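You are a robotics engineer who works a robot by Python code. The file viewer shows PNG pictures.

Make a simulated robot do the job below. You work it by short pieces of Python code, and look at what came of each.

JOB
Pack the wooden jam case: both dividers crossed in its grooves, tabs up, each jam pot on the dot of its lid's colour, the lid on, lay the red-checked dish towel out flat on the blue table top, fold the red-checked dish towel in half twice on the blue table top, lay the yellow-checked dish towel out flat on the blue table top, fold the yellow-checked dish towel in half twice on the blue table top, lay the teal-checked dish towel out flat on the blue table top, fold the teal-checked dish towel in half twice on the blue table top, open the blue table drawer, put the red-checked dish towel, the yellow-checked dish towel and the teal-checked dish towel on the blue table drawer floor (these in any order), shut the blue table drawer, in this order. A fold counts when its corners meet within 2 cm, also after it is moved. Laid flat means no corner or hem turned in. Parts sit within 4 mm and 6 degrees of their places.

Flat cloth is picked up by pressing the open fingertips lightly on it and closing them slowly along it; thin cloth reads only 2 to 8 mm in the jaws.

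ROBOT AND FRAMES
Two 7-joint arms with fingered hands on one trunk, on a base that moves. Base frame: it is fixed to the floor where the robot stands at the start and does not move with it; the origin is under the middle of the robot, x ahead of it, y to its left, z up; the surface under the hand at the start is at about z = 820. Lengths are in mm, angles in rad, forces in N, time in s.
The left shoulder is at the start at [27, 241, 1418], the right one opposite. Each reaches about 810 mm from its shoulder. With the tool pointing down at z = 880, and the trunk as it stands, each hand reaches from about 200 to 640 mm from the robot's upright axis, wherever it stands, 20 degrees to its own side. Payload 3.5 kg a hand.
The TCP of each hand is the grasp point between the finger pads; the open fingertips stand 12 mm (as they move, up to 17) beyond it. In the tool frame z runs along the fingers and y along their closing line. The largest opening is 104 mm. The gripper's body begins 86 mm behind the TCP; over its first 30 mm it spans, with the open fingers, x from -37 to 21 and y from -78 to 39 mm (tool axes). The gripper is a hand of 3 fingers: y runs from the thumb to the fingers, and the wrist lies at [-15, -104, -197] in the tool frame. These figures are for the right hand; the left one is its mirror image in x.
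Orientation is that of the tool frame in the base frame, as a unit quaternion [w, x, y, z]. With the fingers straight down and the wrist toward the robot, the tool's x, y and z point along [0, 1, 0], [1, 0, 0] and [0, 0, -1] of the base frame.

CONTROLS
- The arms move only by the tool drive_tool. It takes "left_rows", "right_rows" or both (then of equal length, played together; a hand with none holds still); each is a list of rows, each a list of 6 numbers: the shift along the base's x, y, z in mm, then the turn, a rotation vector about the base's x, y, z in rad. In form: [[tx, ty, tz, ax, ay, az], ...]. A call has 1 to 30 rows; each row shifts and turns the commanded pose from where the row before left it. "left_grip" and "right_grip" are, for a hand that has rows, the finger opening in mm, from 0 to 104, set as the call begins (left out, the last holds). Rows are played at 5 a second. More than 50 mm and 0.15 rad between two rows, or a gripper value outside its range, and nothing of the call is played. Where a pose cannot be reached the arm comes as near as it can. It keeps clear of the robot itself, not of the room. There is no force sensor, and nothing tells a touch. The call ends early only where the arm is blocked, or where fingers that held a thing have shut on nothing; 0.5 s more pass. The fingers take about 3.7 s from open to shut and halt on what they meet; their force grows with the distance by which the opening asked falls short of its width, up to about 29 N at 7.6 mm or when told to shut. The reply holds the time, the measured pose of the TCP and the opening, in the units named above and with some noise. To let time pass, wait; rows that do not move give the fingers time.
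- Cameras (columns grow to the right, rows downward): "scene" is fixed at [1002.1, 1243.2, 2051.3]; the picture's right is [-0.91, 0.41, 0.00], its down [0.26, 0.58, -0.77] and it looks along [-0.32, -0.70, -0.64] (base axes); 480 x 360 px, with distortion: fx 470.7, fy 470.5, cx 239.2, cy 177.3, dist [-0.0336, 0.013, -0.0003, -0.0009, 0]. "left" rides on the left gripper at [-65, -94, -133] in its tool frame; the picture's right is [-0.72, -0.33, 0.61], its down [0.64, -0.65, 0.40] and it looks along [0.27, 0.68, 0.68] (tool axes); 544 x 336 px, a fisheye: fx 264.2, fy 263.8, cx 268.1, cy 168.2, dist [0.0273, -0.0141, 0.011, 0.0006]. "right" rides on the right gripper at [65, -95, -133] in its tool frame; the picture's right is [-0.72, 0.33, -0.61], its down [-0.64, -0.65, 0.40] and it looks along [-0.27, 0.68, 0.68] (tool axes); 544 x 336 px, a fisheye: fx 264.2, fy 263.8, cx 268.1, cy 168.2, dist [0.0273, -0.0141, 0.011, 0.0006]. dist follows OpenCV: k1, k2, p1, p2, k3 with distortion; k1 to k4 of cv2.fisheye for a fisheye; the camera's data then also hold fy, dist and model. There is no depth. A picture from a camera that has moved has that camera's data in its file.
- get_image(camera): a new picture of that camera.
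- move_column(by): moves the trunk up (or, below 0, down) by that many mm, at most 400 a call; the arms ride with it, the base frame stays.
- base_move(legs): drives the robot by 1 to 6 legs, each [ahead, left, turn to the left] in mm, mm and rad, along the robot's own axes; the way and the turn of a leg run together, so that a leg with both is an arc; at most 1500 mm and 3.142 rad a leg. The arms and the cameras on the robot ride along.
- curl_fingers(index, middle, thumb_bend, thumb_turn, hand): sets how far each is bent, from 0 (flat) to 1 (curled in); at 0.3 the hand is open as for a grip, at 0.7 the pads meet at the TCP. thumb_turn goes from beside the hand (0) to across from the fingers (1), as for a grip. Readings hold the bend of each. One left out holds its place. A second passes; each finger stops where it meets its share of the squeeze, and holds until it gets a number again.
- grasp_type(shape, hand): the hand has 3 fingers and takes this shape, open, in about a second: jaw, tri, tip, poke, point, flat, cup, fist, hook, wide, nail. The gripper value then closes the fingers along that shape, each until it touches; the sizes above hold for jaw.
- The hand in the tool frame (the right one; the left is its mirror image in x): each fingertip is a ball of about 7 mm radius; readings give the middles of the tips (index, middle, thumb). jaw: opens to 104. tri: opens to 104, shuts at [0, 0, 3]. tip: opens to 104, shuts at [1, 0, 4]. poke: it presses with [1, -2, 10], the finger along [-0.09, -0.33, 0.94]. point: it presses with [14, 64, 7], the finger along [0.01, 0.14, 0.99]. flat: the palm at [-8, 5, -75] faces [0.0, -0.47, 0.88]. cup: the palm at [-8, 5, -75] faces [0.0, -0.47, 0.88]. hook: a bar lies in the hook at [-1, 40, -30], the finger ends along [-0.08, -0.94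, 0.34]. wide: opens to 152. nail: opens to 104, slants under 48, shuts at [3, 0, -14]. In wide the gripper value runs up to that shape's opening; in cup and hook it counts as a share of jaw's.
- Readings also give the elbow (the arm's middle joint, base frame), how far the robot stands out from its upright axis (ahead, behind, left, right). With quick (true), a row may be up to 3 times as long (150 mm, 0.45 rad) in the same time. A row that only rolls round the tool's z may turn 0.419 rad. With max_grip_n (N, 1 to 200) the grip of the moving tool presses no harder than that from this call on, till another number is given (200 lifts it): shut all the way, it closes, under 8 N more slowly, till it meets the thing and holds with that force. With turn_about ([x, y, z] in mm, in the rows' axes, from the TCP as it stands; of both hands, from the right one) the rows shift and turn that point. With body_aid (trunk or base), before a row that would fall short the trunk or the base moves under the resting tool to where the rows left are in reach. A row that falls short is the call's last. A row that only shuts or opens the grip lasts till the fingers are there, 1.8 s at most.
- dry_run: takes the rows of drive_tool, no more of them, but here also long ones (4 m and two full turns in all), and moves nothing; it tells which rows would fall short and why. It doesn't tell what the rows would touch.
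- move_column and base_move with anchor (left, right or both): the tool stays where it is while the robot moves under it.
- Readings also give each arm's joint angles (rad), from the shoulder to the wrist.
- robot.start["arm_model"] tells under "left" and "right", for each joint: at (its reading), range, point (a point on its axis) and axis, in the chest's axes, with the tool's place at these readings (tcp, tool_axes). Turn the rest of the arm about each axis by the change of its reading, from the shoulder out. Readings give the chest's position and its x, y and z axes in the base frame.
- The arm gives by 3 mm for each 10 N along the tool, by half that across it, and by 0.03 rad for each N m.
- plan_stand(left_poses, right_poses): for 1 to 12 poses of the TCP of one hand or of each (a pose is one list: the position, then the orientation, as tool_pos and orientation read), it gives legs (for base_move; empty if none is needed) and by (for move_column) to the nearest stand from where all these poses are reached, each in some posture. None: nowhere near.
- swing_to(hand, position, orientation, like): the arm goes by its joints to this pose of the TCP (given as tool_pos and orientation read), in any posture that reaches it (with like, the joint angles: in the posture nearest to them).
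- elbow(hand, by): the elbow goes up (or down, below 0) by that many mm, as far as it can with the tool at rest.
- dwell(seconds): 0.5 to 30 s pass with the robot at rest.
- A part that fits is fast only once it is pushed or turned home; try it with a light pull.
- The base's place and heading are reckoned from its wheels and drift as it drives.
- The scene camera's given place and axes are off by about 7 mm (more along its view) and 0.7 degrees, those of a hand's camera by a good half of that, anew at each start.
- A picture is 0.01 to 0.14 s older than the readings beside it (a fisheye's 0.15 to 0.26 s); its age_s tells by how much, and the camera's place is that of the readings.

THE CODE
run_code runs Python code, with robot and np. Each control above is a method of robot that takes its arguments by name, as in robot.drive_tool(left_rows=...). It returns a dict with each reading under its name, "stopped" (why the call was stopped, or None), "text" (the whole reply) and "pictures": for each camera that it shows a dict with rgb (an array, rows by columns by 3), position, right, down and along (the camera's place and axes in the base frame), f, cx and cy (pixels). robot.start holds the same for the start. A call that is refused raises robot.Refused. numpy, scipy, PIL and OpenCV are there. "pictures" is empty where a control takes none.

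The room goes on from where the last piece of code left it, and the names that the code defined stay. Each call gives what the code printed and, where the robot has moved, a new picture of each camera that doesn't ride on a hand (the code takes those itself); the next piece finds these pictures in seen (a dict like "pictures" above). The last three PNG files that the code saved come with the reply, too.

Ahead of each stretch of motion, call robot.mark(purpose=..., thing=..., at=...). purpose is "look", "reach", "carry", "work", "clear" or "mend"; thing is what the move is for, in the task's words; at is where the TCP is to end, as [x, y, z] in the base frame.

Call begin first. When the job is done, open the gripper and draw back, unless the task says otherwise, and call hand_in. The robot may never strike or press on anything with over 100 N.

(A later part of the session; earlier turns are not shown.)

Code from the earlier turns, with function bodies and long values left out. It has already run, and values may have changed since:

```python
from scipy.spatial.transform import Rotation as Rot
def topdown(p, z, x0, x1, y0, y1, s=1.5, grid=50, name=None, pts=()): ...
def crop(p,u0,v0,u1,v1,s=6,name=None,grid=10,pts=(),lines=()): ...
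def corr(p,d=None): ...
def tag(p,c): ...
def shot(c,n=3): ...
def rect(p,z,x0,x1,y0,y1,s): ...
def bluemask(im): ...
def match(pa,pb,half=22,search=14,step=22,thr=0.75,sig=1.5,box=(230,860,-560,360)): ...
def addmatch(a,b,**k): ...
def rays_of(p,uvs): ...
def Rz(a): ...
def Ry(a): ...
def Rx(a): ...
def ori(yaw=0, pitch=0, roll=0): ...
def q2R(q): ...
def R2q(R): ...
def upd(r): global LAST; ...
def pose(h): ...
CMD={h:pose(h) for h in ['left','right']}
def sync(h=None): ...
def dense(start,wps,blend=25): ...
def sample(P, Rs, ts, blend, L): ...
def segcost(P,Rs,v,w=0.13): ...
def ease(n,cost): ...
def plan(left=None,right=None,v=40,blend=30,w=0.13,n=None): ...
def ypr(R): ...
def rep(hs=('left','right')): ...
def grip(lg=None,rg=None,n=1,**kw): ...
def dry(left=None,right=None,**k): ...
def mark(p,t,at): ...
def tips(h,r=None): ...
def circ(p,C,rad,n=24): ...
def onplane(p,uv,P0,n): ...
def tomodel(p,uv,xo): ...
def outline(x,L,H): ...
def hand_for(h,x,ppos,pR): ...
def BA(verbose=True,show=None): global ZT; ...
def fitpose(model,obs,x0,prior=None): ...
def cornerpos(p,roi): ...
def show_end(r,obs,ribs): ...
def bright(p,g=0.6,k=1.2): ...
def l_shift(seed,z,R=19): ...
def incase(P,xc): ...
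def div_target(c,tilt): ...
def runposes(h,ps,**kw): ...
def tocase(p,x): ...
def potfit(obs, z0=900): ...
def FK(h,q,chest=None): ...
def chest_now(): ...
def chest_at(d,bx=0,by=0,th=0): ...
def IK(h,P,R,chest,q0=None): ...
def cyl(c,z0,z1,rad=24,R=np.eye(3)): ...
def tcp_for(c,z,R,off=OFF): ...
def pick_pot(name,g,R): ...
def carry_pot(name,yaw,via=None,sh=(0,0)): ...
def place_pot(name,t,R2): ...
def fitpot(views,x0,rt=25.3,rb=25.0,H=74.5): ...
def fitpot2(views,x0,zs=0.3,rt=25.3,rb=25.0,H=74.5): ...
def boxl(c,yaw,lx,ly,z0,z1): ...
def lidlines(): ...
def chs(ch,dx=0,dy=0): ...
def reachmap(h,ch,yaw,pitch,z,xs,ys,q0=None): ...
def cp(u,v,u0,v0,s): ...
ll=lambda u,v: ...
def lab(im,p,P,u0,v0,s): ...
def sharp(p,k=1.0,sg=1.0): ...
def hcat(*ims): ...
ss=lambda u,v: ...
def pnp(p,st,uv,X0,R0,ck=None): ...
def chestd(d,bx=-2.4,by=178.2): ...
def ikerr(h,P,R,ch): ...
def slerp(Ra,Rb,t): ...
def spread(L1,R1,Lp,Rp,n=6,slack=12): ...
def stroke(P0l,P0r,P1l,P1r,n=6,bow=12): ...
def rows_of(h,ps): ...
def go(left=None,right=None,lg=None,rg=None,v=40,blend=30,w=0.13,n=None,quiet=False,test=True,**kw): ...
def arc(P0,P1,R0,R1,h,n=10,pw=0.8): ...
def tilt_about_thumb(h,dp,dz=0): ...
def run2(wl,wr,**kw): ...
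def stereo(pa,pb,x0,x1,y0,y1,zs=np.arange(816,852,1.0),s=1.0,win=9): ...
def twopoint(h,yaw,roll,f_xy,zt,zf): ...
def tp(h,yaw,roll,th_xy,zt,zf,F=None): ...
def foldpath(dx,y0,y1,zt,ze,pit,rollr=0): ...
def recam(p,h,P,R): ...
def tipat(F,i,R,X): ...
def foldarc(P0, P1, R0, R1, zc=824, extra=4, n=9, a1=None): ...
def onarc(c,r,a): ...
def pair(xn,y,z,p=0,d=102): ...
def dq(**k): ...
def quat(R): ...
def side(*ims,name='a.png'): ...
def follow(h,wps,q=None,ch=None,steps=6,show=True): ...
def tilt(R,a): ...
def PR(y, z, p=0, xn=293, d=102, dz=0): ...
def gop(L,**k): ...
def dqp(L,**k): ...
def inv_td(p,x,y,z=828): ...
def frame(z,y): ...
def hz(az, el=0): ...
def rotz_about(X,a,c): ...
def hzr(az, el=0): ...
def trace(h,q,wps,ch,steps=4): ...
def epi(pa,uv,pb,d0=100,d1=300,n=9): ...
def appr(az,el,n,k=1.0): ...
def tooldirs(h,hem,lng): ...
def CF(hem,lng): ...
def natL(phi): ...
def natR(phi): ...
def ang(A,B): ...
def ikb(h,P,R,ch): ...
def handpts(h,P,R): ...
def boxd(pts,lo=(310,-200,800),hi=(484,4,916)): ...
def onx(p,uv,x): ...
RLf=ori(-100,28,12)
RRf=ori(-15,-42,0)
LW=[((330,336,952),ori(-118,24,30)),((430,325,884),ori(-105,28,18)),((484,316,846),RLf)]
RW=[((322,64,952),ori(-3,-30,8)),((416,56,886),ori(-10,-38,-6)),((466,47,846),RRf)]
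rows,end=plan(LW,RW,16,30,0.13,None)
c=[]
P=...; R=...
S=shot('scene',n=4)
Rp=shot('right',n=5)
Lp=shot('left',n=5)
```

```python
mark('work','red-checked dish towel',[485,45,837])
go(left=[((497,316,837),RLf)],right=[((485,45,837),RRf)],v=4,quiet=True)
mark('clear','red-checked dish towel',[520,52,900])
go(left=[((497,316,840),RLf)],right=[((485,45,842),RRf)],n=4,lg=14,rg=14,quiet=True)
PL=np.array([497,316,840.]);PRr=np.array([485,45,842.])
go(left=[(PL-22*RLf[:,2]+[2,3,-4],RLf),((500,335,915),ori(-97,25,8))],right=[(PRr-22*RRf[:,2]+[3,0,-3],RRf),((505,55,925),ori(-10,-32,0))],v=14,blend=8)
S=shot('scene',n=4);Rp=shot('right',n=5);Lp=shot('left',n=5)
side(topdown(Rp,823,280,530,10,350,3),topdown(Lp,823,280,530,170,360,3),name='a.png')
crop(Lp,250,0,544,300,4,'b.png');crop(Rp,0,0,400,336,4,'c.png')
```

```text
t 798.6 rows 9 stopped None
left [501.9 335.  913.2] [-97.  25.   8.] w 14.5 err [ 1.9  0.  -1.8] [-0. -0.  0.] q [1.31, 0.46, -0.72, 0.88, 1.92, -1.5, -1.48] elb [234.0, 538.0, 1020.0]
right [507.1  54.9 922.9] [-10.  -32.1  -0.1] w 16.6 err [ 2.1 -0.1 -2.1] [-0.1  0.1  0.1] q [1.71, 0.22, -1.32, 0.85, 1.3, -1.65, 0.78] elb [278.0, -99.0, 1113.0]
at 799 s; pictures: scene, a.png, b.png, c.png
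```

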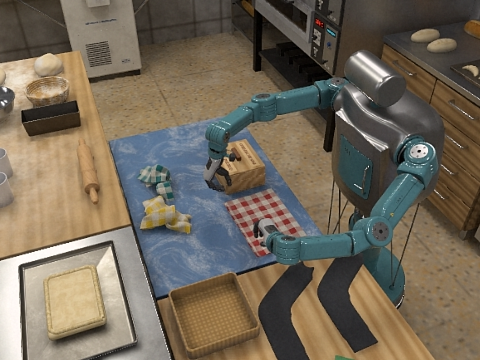

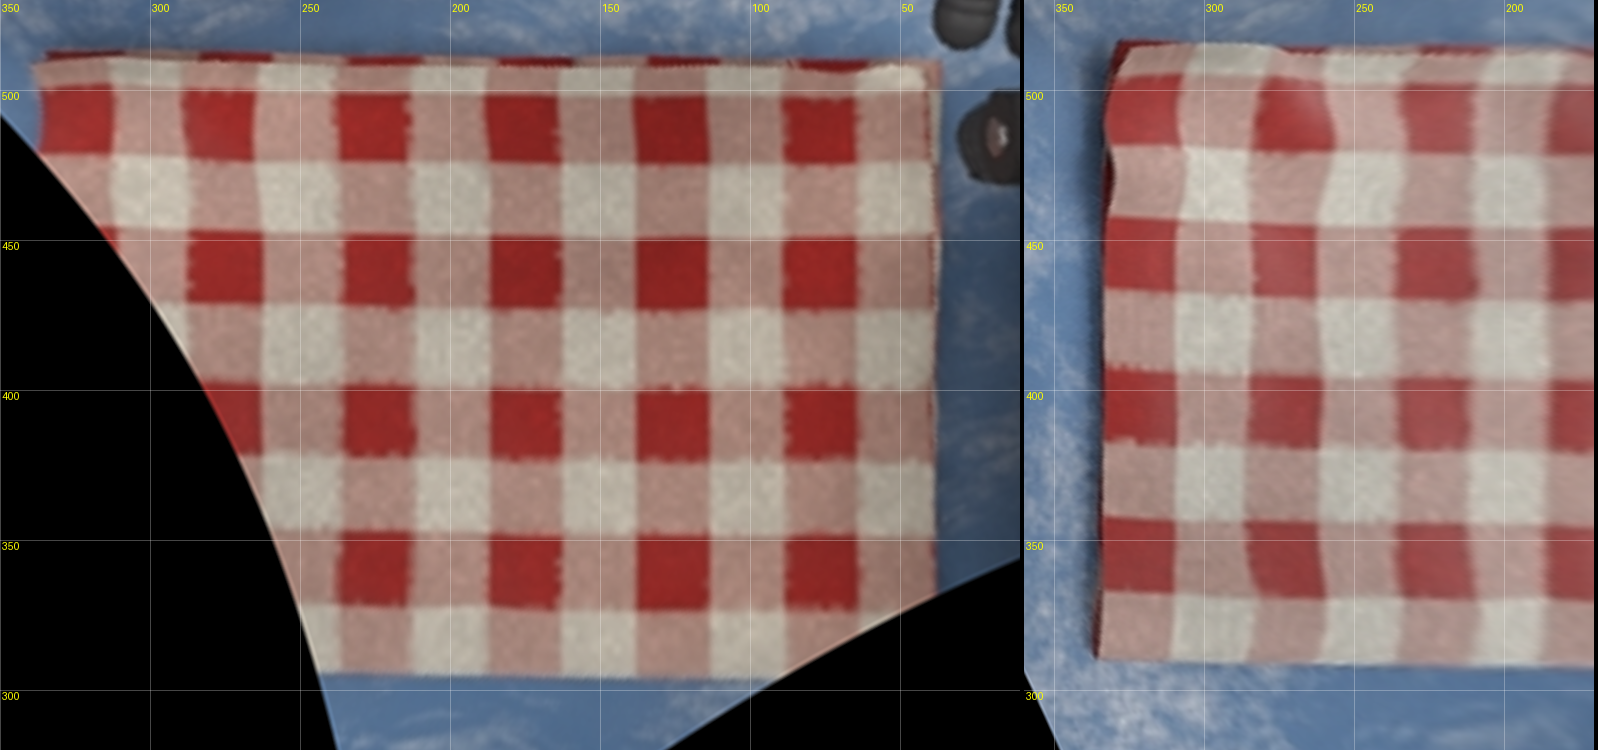

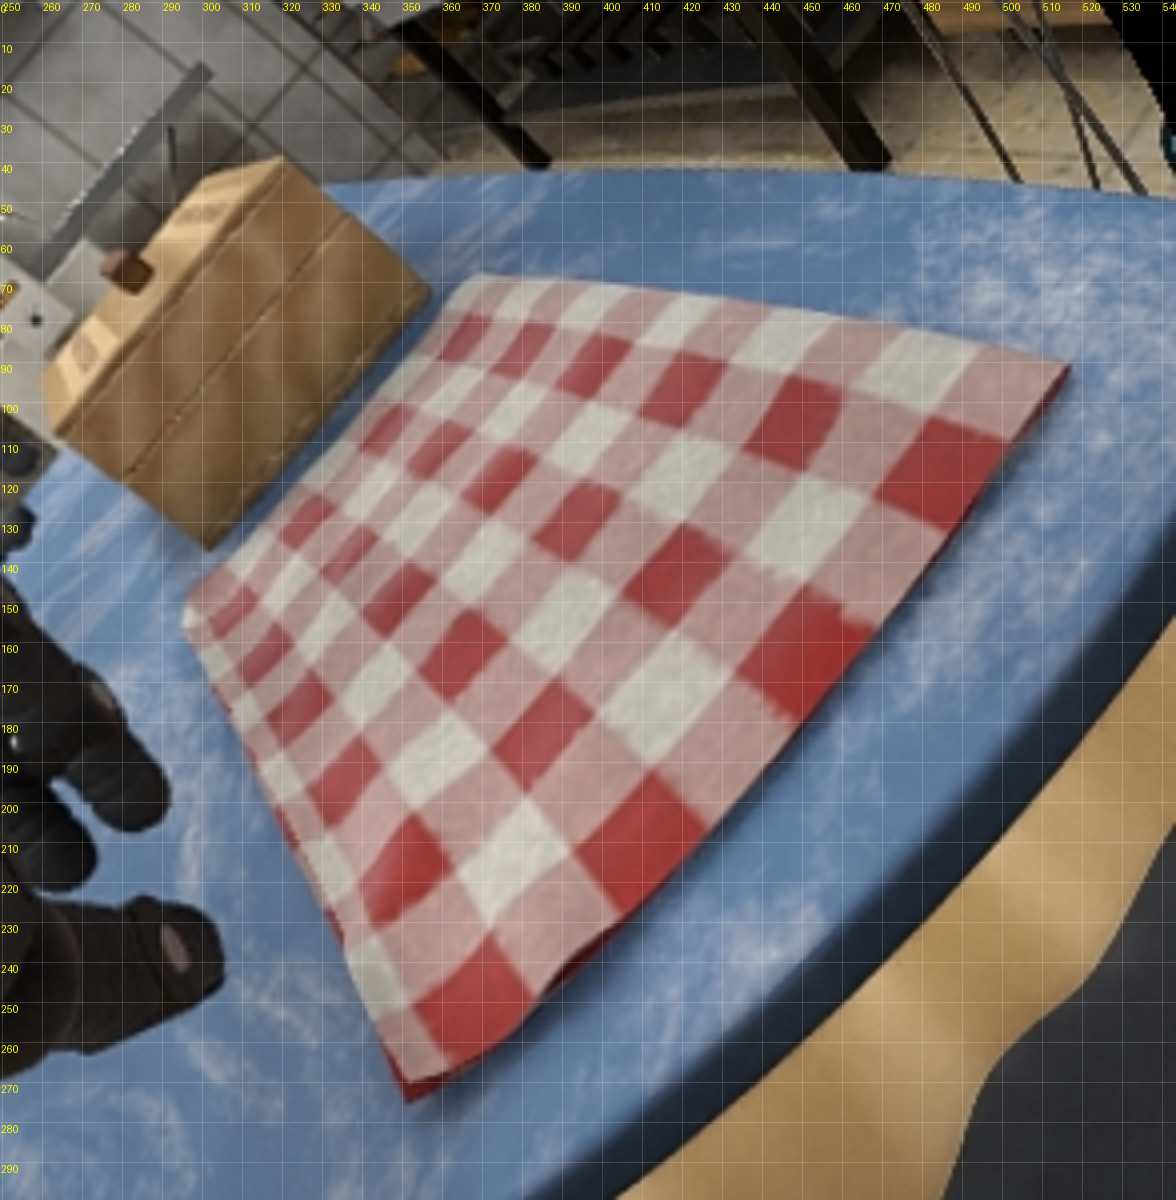

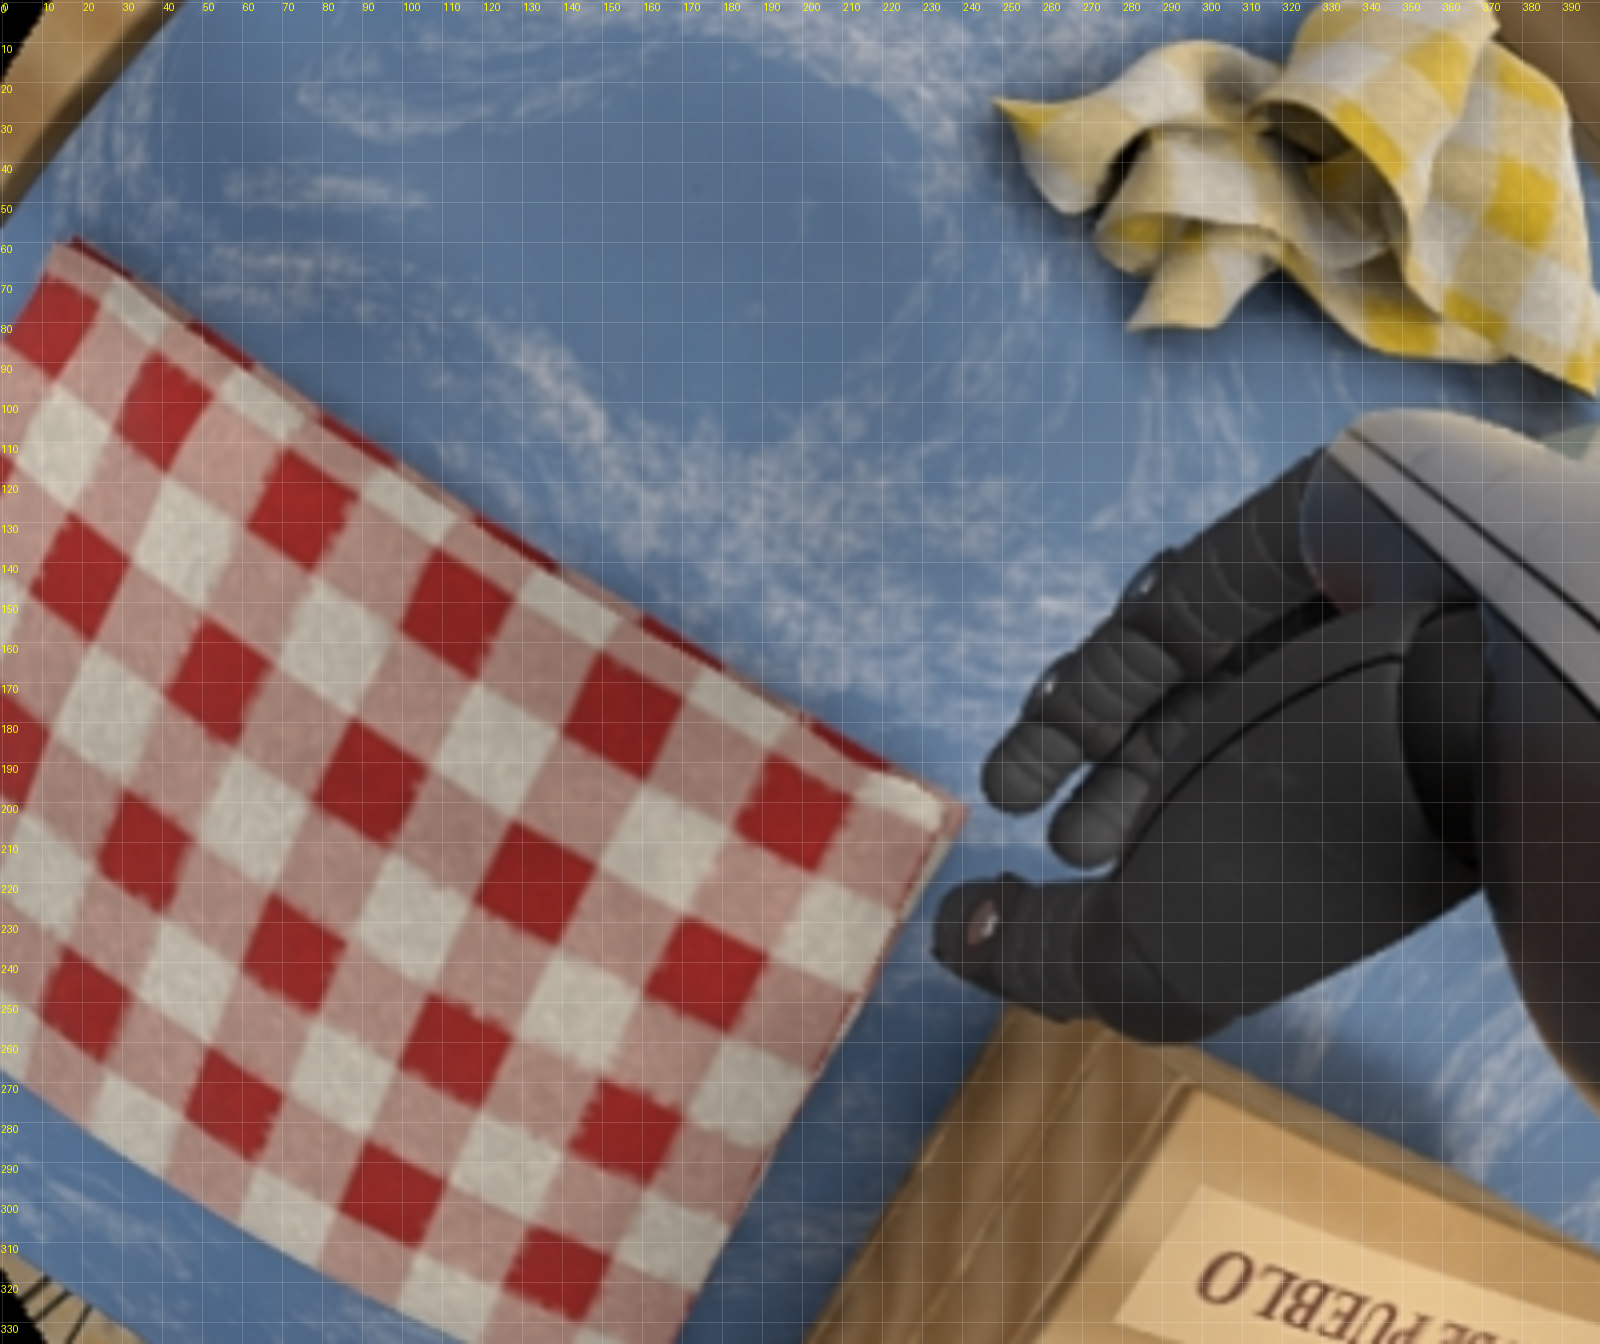

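```python
import linecache,re
ks=sorted([k for k in linecache.cache if re.fullmatch(r'code\d+',k)],key=lambda k:int(k[4:]))
print(len(ks),ks[-1])
hit=[k for k in ks if any(('PR(' in l or 'gop(' in l) for l in linecache.cache[k][2])]
print(hit)
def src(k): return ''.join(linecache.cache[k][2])
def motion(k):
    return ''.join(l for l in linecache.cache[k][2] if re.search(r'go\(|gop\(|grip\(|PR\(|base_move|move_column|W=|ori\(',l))
i0=int(hit[0][4:])
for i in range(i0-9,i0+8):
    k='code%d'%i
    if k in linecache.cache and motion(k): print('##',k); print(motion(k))
```

```text
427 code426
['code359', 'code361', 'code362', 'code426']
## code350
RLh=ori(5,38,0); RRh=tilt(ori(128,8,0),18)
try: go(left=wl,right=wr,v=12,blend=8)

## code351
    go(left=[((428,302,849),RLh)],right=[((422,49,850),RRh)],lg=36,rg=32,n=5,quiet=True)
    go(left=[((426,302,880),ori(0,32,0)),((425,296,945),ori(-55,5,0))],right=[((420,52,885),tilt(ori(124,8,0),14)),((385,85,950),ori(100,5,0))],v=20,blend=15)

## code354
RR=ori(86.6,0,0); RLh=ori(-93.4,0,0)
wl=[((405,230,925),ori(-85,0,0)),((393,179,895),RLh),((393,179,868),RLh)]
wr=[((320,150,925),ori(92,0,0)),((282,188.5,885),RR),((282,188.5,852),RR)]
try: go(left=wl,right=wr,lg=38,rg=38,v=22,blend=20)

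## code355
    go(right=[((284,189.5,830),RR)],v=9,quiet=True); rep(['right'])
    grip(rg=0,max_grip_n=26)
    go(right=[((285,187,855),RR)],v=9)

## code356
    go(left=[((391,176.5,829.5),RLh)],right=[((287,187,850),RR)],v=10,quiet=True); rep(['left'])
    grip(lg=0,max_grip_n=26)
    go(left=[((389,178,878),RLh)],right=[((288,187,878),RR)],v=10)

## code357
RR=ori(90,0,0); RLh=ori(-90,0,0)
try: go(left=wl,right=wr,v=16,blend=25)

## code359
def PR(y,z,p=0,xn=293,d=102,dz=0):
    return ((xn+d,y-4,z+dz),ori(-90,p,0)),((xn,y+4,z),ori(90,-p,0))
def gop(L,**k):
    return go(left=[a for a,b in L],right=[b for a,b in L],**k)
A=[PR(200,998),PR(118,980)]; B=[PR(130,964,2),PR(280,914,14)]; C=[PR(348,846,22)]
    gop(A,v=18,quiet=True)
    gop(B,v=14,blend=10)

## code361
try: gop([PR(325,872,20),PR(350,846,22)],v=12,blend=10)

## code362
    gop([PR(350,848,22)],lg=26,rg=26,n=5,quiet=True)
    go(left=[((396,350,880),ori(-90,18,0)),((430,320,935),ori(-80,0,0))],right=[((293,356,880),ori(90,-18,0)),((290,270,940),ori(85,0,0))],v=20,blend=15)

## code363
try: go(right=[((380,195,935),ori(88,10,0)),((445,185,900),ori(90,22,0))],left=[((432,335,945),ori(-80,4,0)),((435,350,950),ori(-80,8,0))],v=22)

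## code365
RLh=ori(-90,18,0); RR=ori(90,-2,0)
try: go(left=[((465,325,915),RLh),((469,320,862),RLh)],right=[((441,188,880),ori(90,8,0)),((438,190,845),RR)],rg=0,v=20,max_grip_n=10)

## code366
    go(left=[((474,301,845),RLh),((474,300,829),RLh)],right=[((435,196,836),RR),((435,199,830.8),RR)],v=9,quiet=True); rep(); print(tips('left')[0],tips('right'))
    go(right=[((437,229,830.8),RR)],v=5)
at 799 s; pictures: none, as the robot has not moved
```

```python
RR=ori(90,0,0); RL=ori(-90,0,0)
wl=[((495,260,915),ori(-93,10,3)),((489,175,885),RL),((489,175,868),RL)]
wr=[((410,115,935),ori(45,-14,0)),((322,180,890),RR),((320,182,852),RR)]
print(dq(left=wl,right=wr,v=24))
mark('reach','red-checked dish towel',[320,182,830])
go(left=wl,right=wr,lg=38,rg=38,v=24,blend=20)
Rp=shot('right',n=5);Lp=shot('left',n=5)
tp=[(t[0],t[1],823) for h in ('left','right') for t in tips(h)]
print(np.round(tips('right'),1),np.round(tips('left'),1))
side(topdown(Rp,823,280,530,90,290,4,pts=tp),topdown(Lp,823,280,530,90,290,4,pts=tp),name='a.png')
```

```text
every row is in reach
t 802.6 rows 18 stopped None
left [491.  174.6 866.4] [-90.2  -0.1   0.2] w 36.1 err [ 2.  -0.4 -1.6] [ 0.1 -0.2 -0.2] q [1.45, 0.09, -1.05, 0.85, 1.53, -1.32, -0.98] elb [267.0, 423.0, 1043.0]
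right [321.3 181.7 849.3] [89.9 -0.3 -0.2] w 38.0 err [ 1.3 -0.3 -2.7] [-0.3 -0.2 -0.1] q [1.34, 0.5, -1.3, 1.87, 1.4, -1.11, -0.3] elb [234.0, -180.0, 1014.0]
[[315.1 206.6 844.9]
 [332.6 208.1 845.2]
 [321.6 154.2 846.5]] [[484.9 148.5 862.4]
 [502.2 148.7 862.3]
 [491.  201.8 863.6]]
at 803 s; pictures: scene, a.png
```

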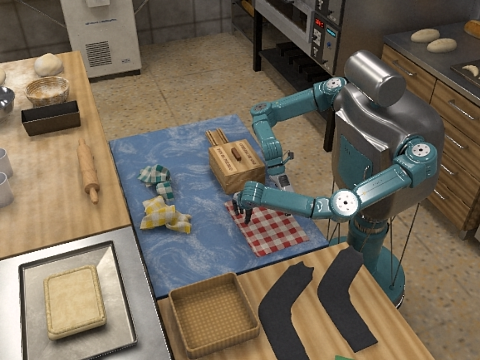

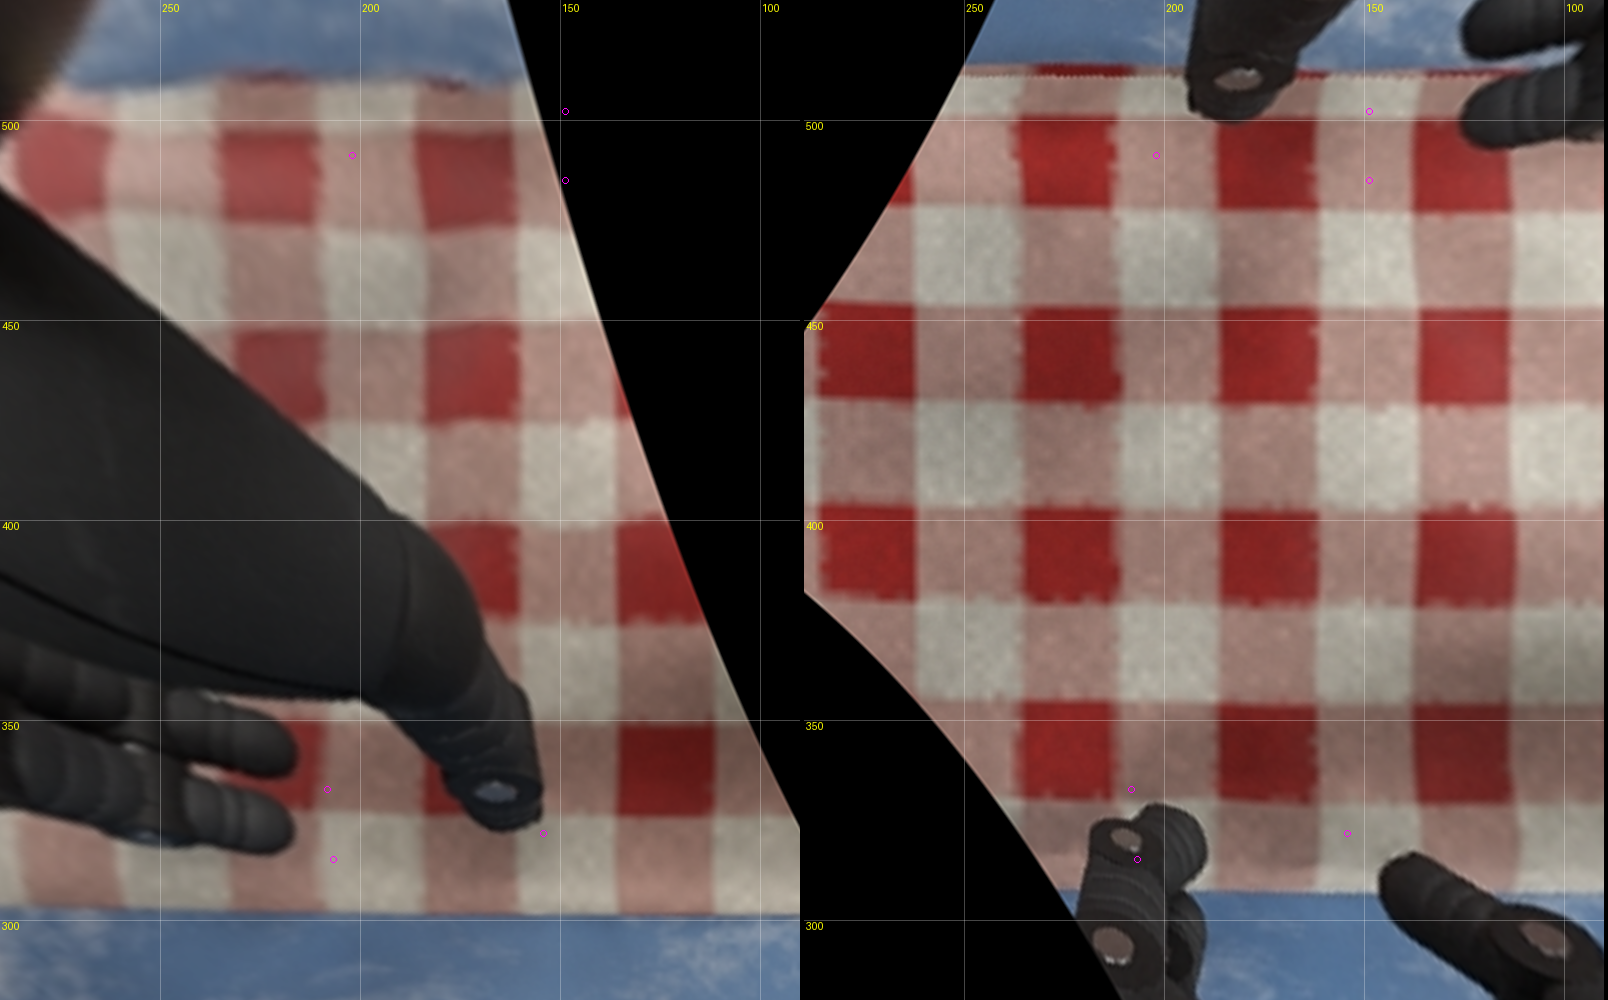

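```python
mark('reach','red-checked dish towel',[320,181,830])
go(right=[((320,181,830),RR)],v=9,quiet=True); rep(['right']); print(np.round(tips('right'),1))
try:
    grip(rg=0,max_grip_n=26); print(np.round(tips('right'),1))
    go(right=[((321,180,851),RR)],v=9)
except Exception as e: print(e)
Rp=shot('right',n=5);Lp=shot('left',n=5)
tp=[(t[0],t[1],823) for h in ('left',) for t in tips(h)]
side(crop(bright(Rp,0.8,1.15),120,80,420,336,3,None),topdown(Lp,823,280,530,90,290,3,pts=tp),name='a.png')
crop(Lp,0,0,544,336,3,'b.png')
```

```text
right [321.9 181.3 832.3] [89.8 -0.2 -0.5] w 39.7 err [1.9 0.3 2.3] [-0.2 -0.5 -0.2] q [1.31, 0.5, -1.32, 1.85, 1.37, -1.08, -0.33] elb [230.0, -180.1, 1006.0]
[[317.  205.9 829.8]
 [332.9 205.6 829.6]
 [321.3 153.3 829.2]]
t 806.6 stopped None [('right', 0.0, [321.9, 181.2, 832.4])]
[[317.  182.3 828.4]
 [334.7 181.4 828.8]
 [320.9 168.4 829.9]]
t 807.8 rows 4 stopped None
right [322.7 179.5 849.2] [89.9  0.  -0.1] w 0.0 err [ 1.7 -0.5 -1.8] [-0.  -0.1 -0.1] q [1.33, 0.51, -1.29, 1.87, 1.41, -1.11, -0.32] elb [233.0, -182.0, 1013.0]
at 808 s; pictures: scene, a.png, b.png
```

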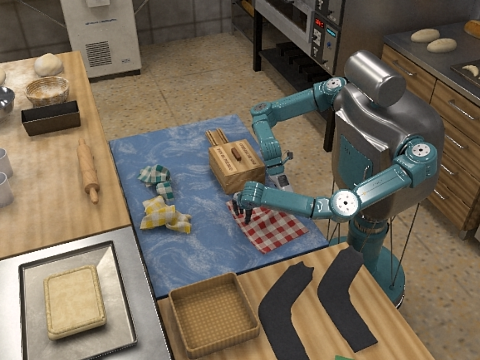

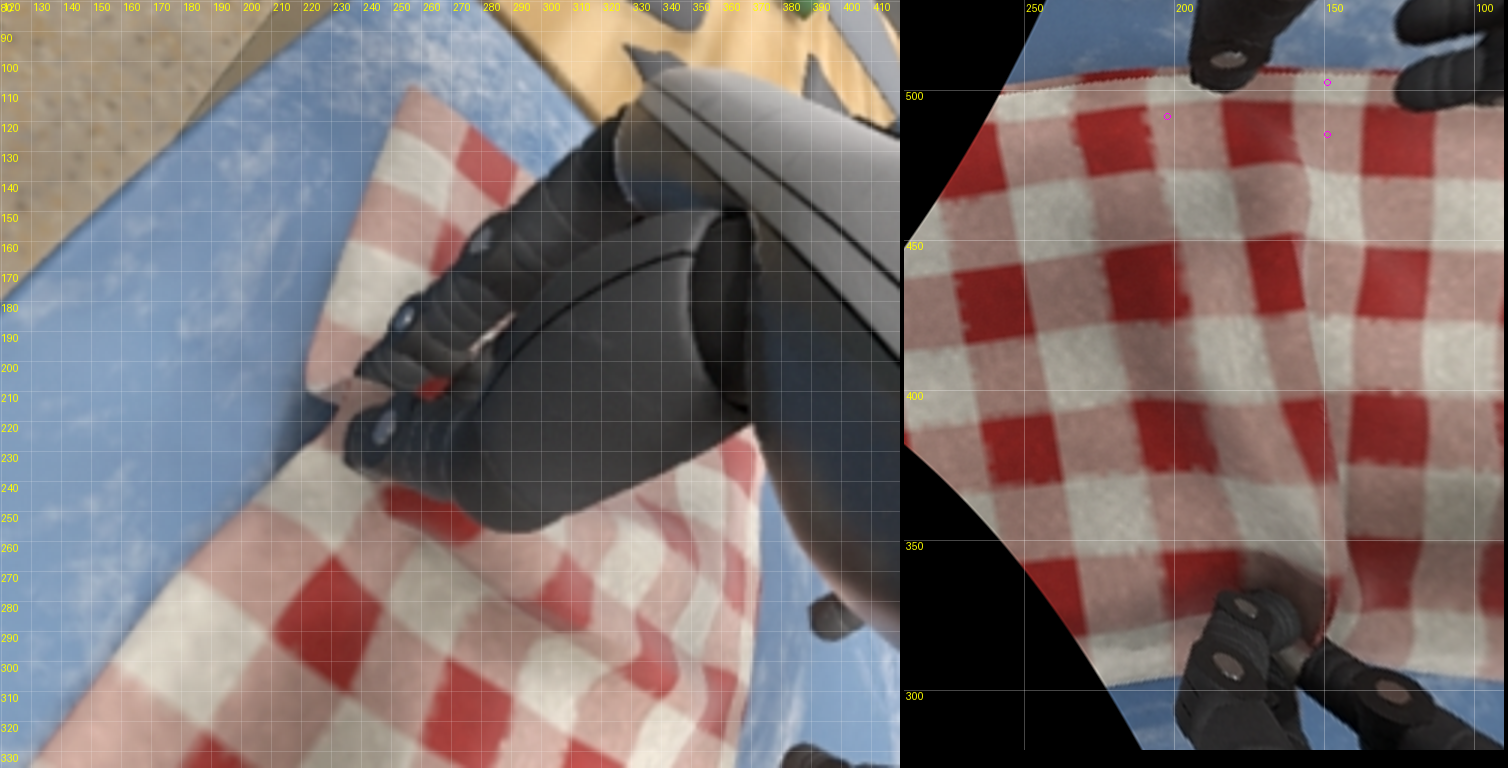

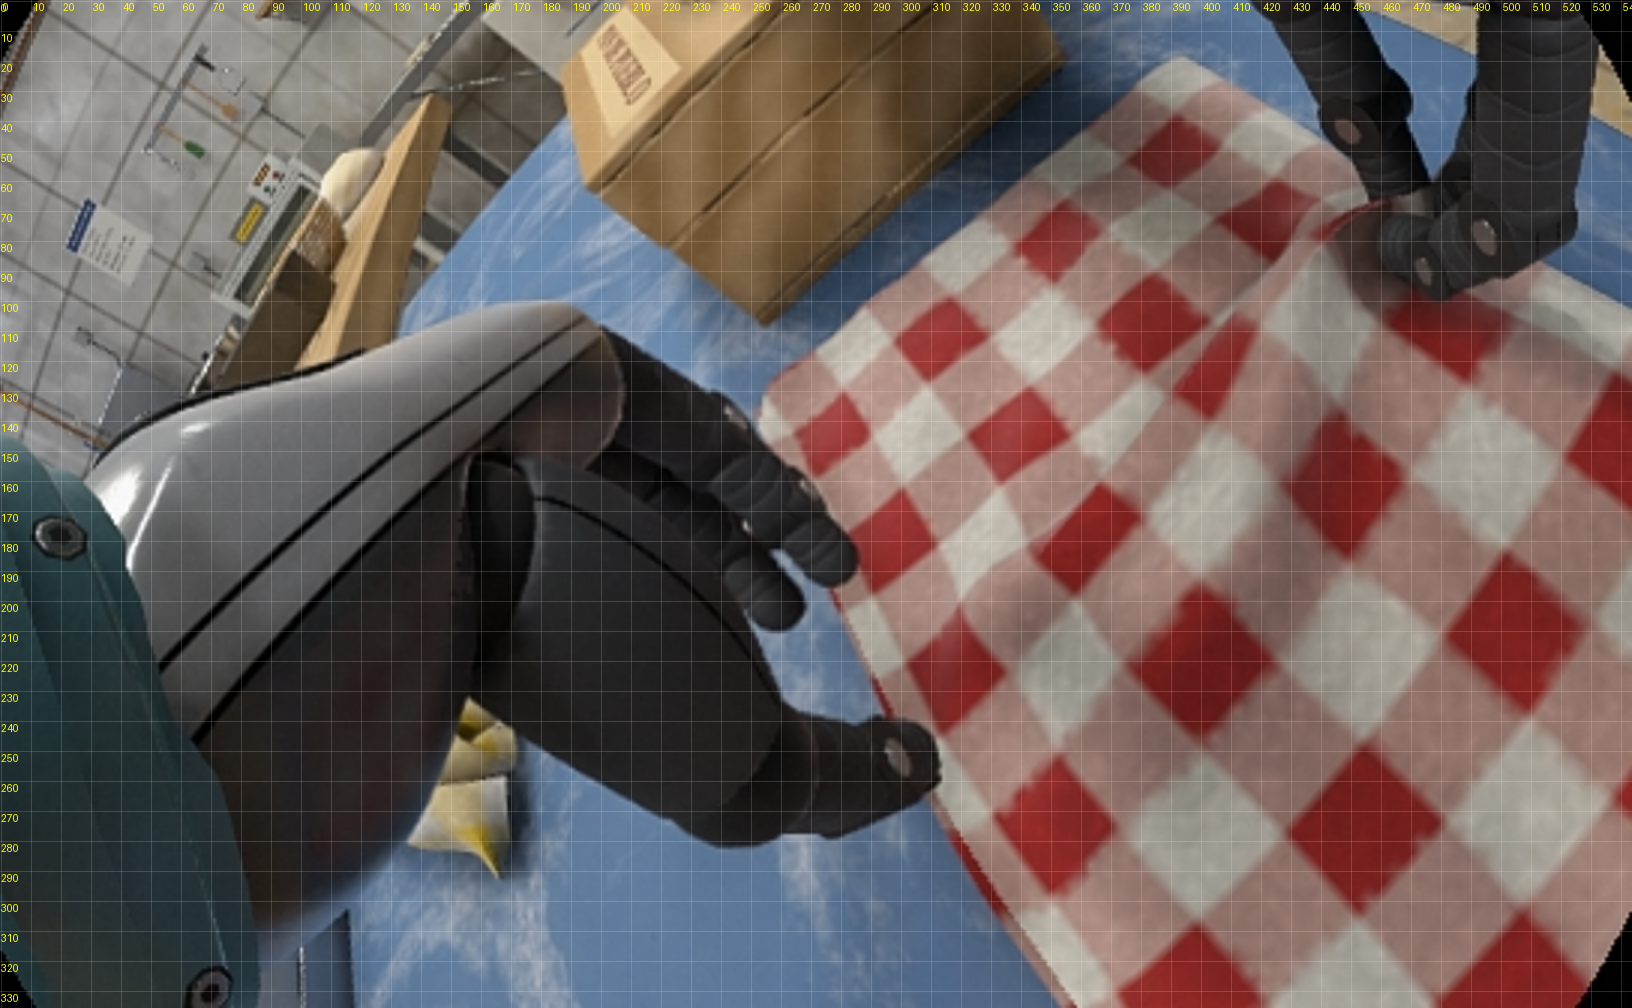

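```python
mark('reach','red-checked dish towel',[484,171.5,829.5])
go(left=[((484,171.5,845),RL),((484,171.5,829.5),RL)],v=10,blend=5,quiet=True); rep(['left']); print(np.round(tips('left'),1))
Lp0=shot('left',n=3)
try:
    grip(lg=0,max_grip_n=26); print(np.round(tips('left'),1))
    mark('work','red-checked dish towel',[482,172,880])
    go(left=[((482,172,880),RL)],right=[((322,180,880),RR)],v=10)
except Exception as e: print(e)
Rp=shot('right',n=4);Lp=shot('left',n=4);S=shot('scene',n=4)
side(crop(Lp0,200,120,400,320,4,None),crop(bright(Lp,0.8,1.15),200,120,400,320,4,None),name='a.png')
crop(S,200,170,330,280,10,'b.png');crop(Rp,0,0,544,336,3,'c.png')
```

```text
left [486.4 170.5 833.3] [-90.2  -0.    0.3] w 37.8 err [ 2.4 -1.   3.8] [ 0.  -0.3 -0.2] q [1.39, 0.08, -1.06, 0.83, 1.5, -1.27, -1.01] elb [262.0, 420.0, 1026.0]
[[480.3 144.4 829.4]
 [497.1 143.7 830.4]
 [485.1 197.7 830.9]]
t 812.2 stopped None [('left', 0.0, [486.4, 170.4, 832.4])]
[[481.3 172.3 828.9]
 [498.1 173.8 831.5]
 [487.4 184.5 831.1]]
t 813.9 rows 7 stopped None
left [484.3 172.  878.3] [-90.2  -0.1   0.2] w 0.0 err [ 2.3  0.  -1.7] [ 0.1 -0.2 -0.2] q [1.46, 0.11, -1.07, 0.92, 1.54, -1.32, -0.92] elb [268.0, 430.0, 1046.0]
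right [323.9 179.8 878. ] [89.9  0.  -0.1] w 0.0 err [ 1.9 -0.2 -2. ] [-0.  -0.1 -0.1] q [1.38, 0.5, -1.26, 1.88, 1.45, -1.16, -0.29] elb [238.0, -181.0, 1026.0]
at 814 s; pictures: scene, a.png, b.png, c.png
```

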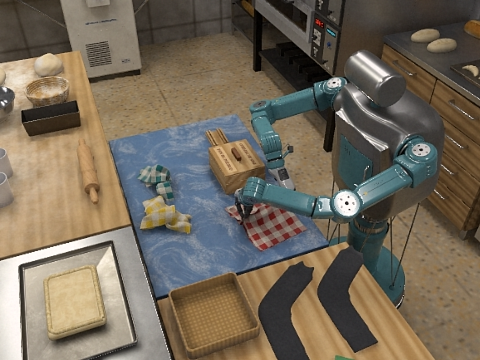

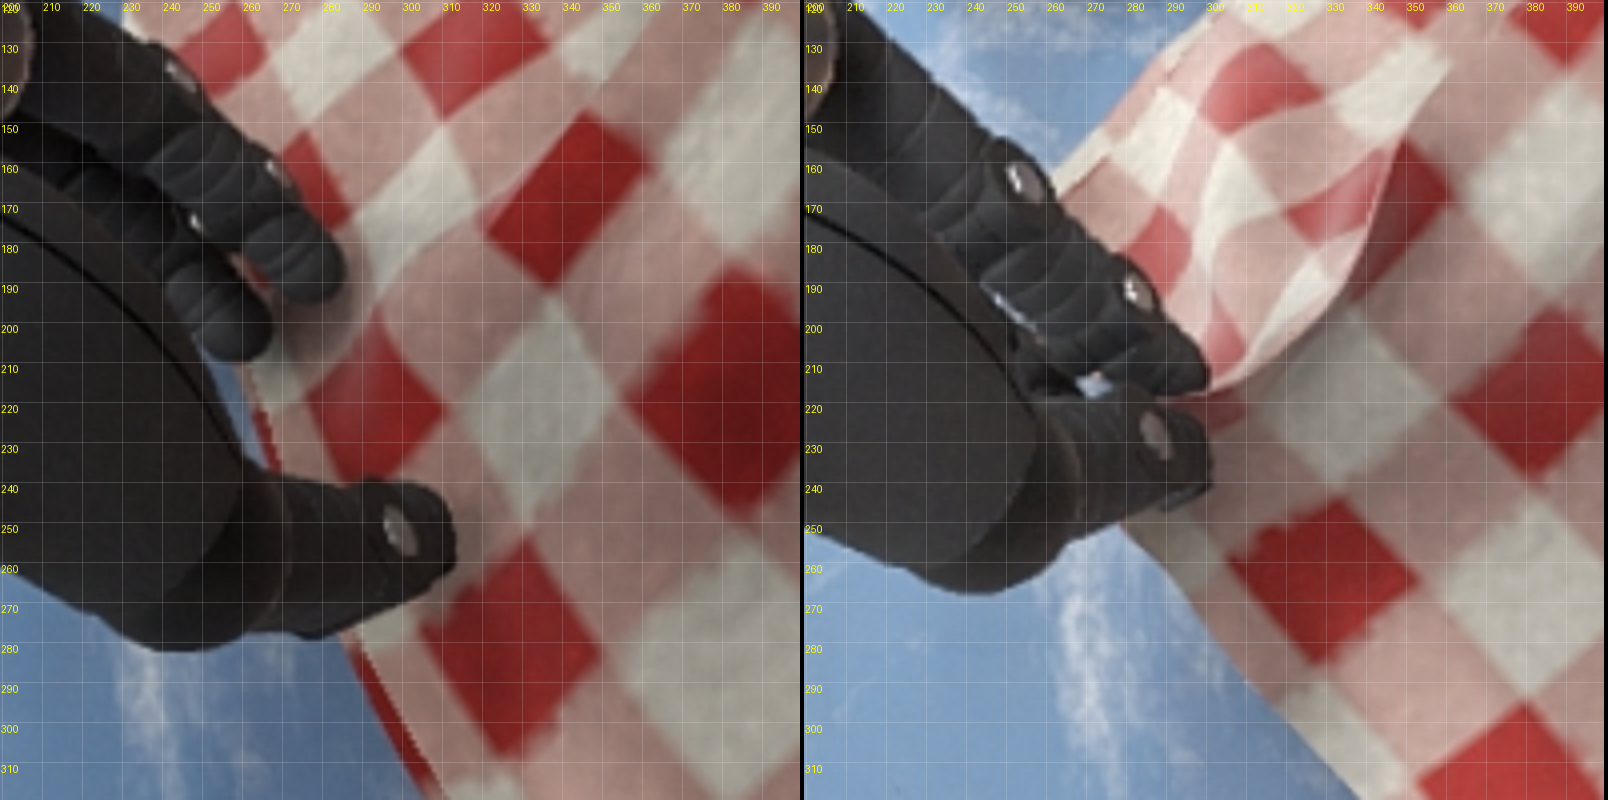

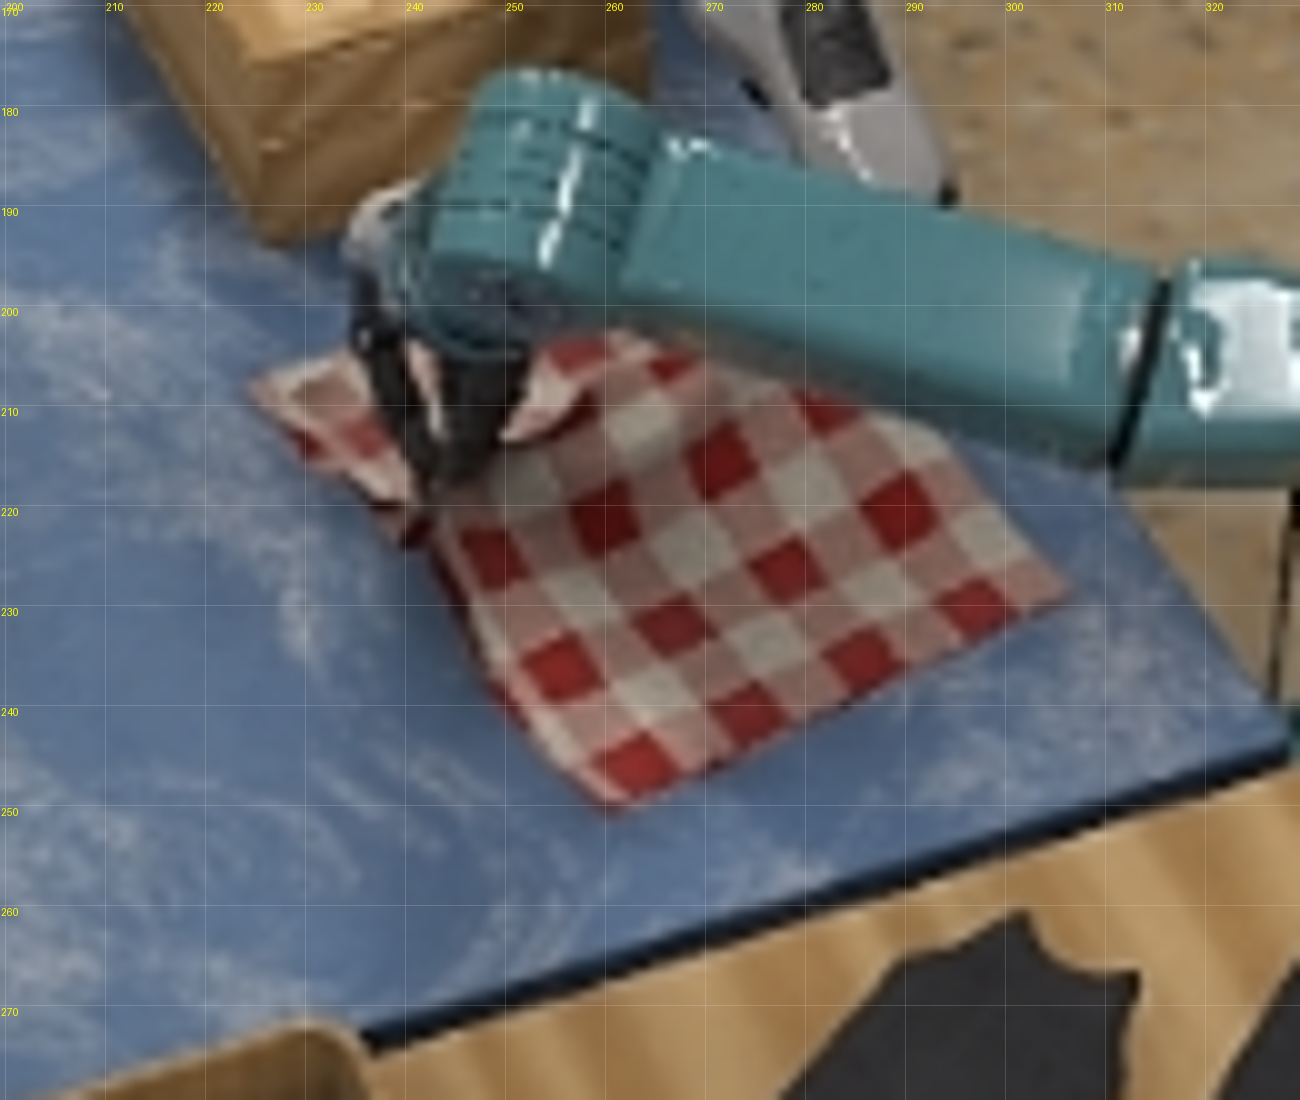

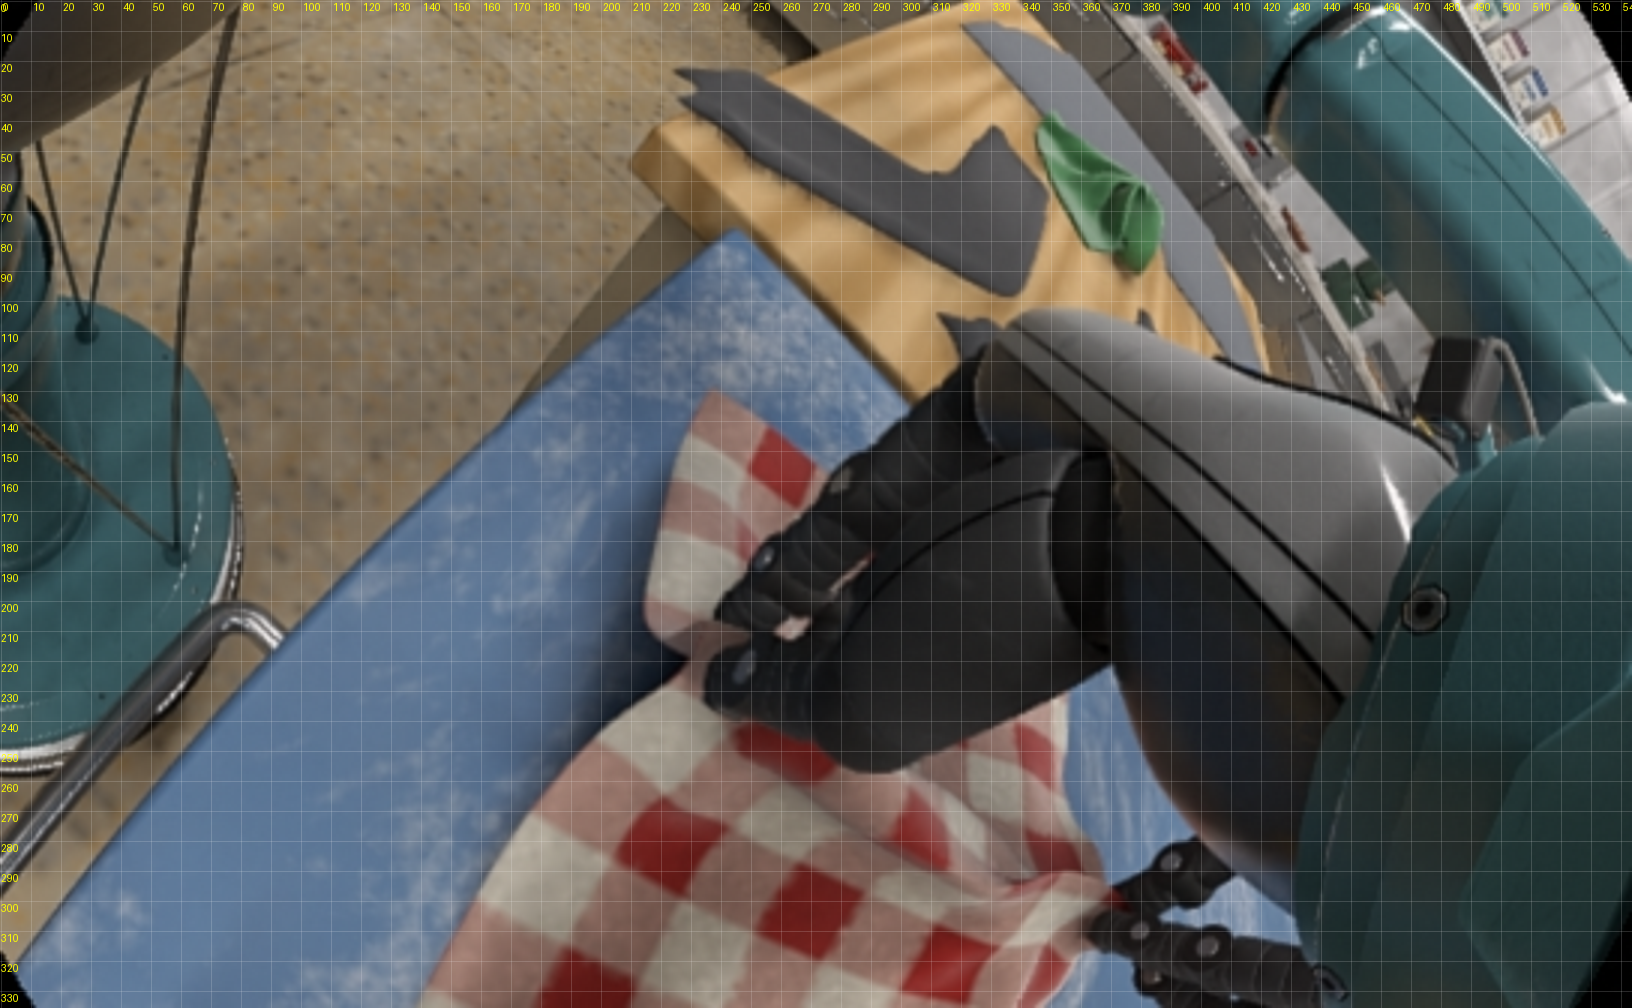

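```python
def PR2(y,z,p=0,xn=279,d=167,dz=0,ol=-7,orr=6):
    return ((xn+d,y+ol,z+dz),ori(-90,p,0)),((xn,y+orr,z),ori(90,-p,0))
A=[PR2(176,935,0,xn=316),PR2(165,985,0,xn=300),PR2(120,985)]
print(dqp(A) if False else dq(left=[a for a,b in A],right=[b for a,b in A]))
mark('work','red-checked dish towel',A[-1][1][0])
gop(A,v=14)
upd(robot.dwell(seconds=1.5))
Rp=shot('right',n=4);Lp=shot('left',n=4);S=shot('scene',n=4)
crop(Lp,150,0,544,336,4,'a.png')
crop(S,200,140,330,250,10,'b.png');crop(Rp,60,60,460,336,4,'c.png')
```

```text
every row is in reach
t 817.1 rows 13 stopped None
left [448.  113.5 982.9] [-90.2  -0.1   0.2] w 0.0 err [ 2.   0.5 -2.1] [ 0.1 -0.2 -0.2] q [1.62, 0.04, -1.05, 1.05, 1.55, -1.41, -0.64] elb [276.0, 407.0, 1094.0]
right [280.8 125.9 982.4] [89.9  0.  -0.1] w 0.0 err [ 1.8 -0.1 -2.6] [-0.  -0.1 -0.1] q [1.53, 0.68, -1.09, 2.13, 1.68, -1.31, -0.16] elb [225.0, -229.0, 1077.0]
at 819 s; pictures: scene, a.png, b.png, c.png
```

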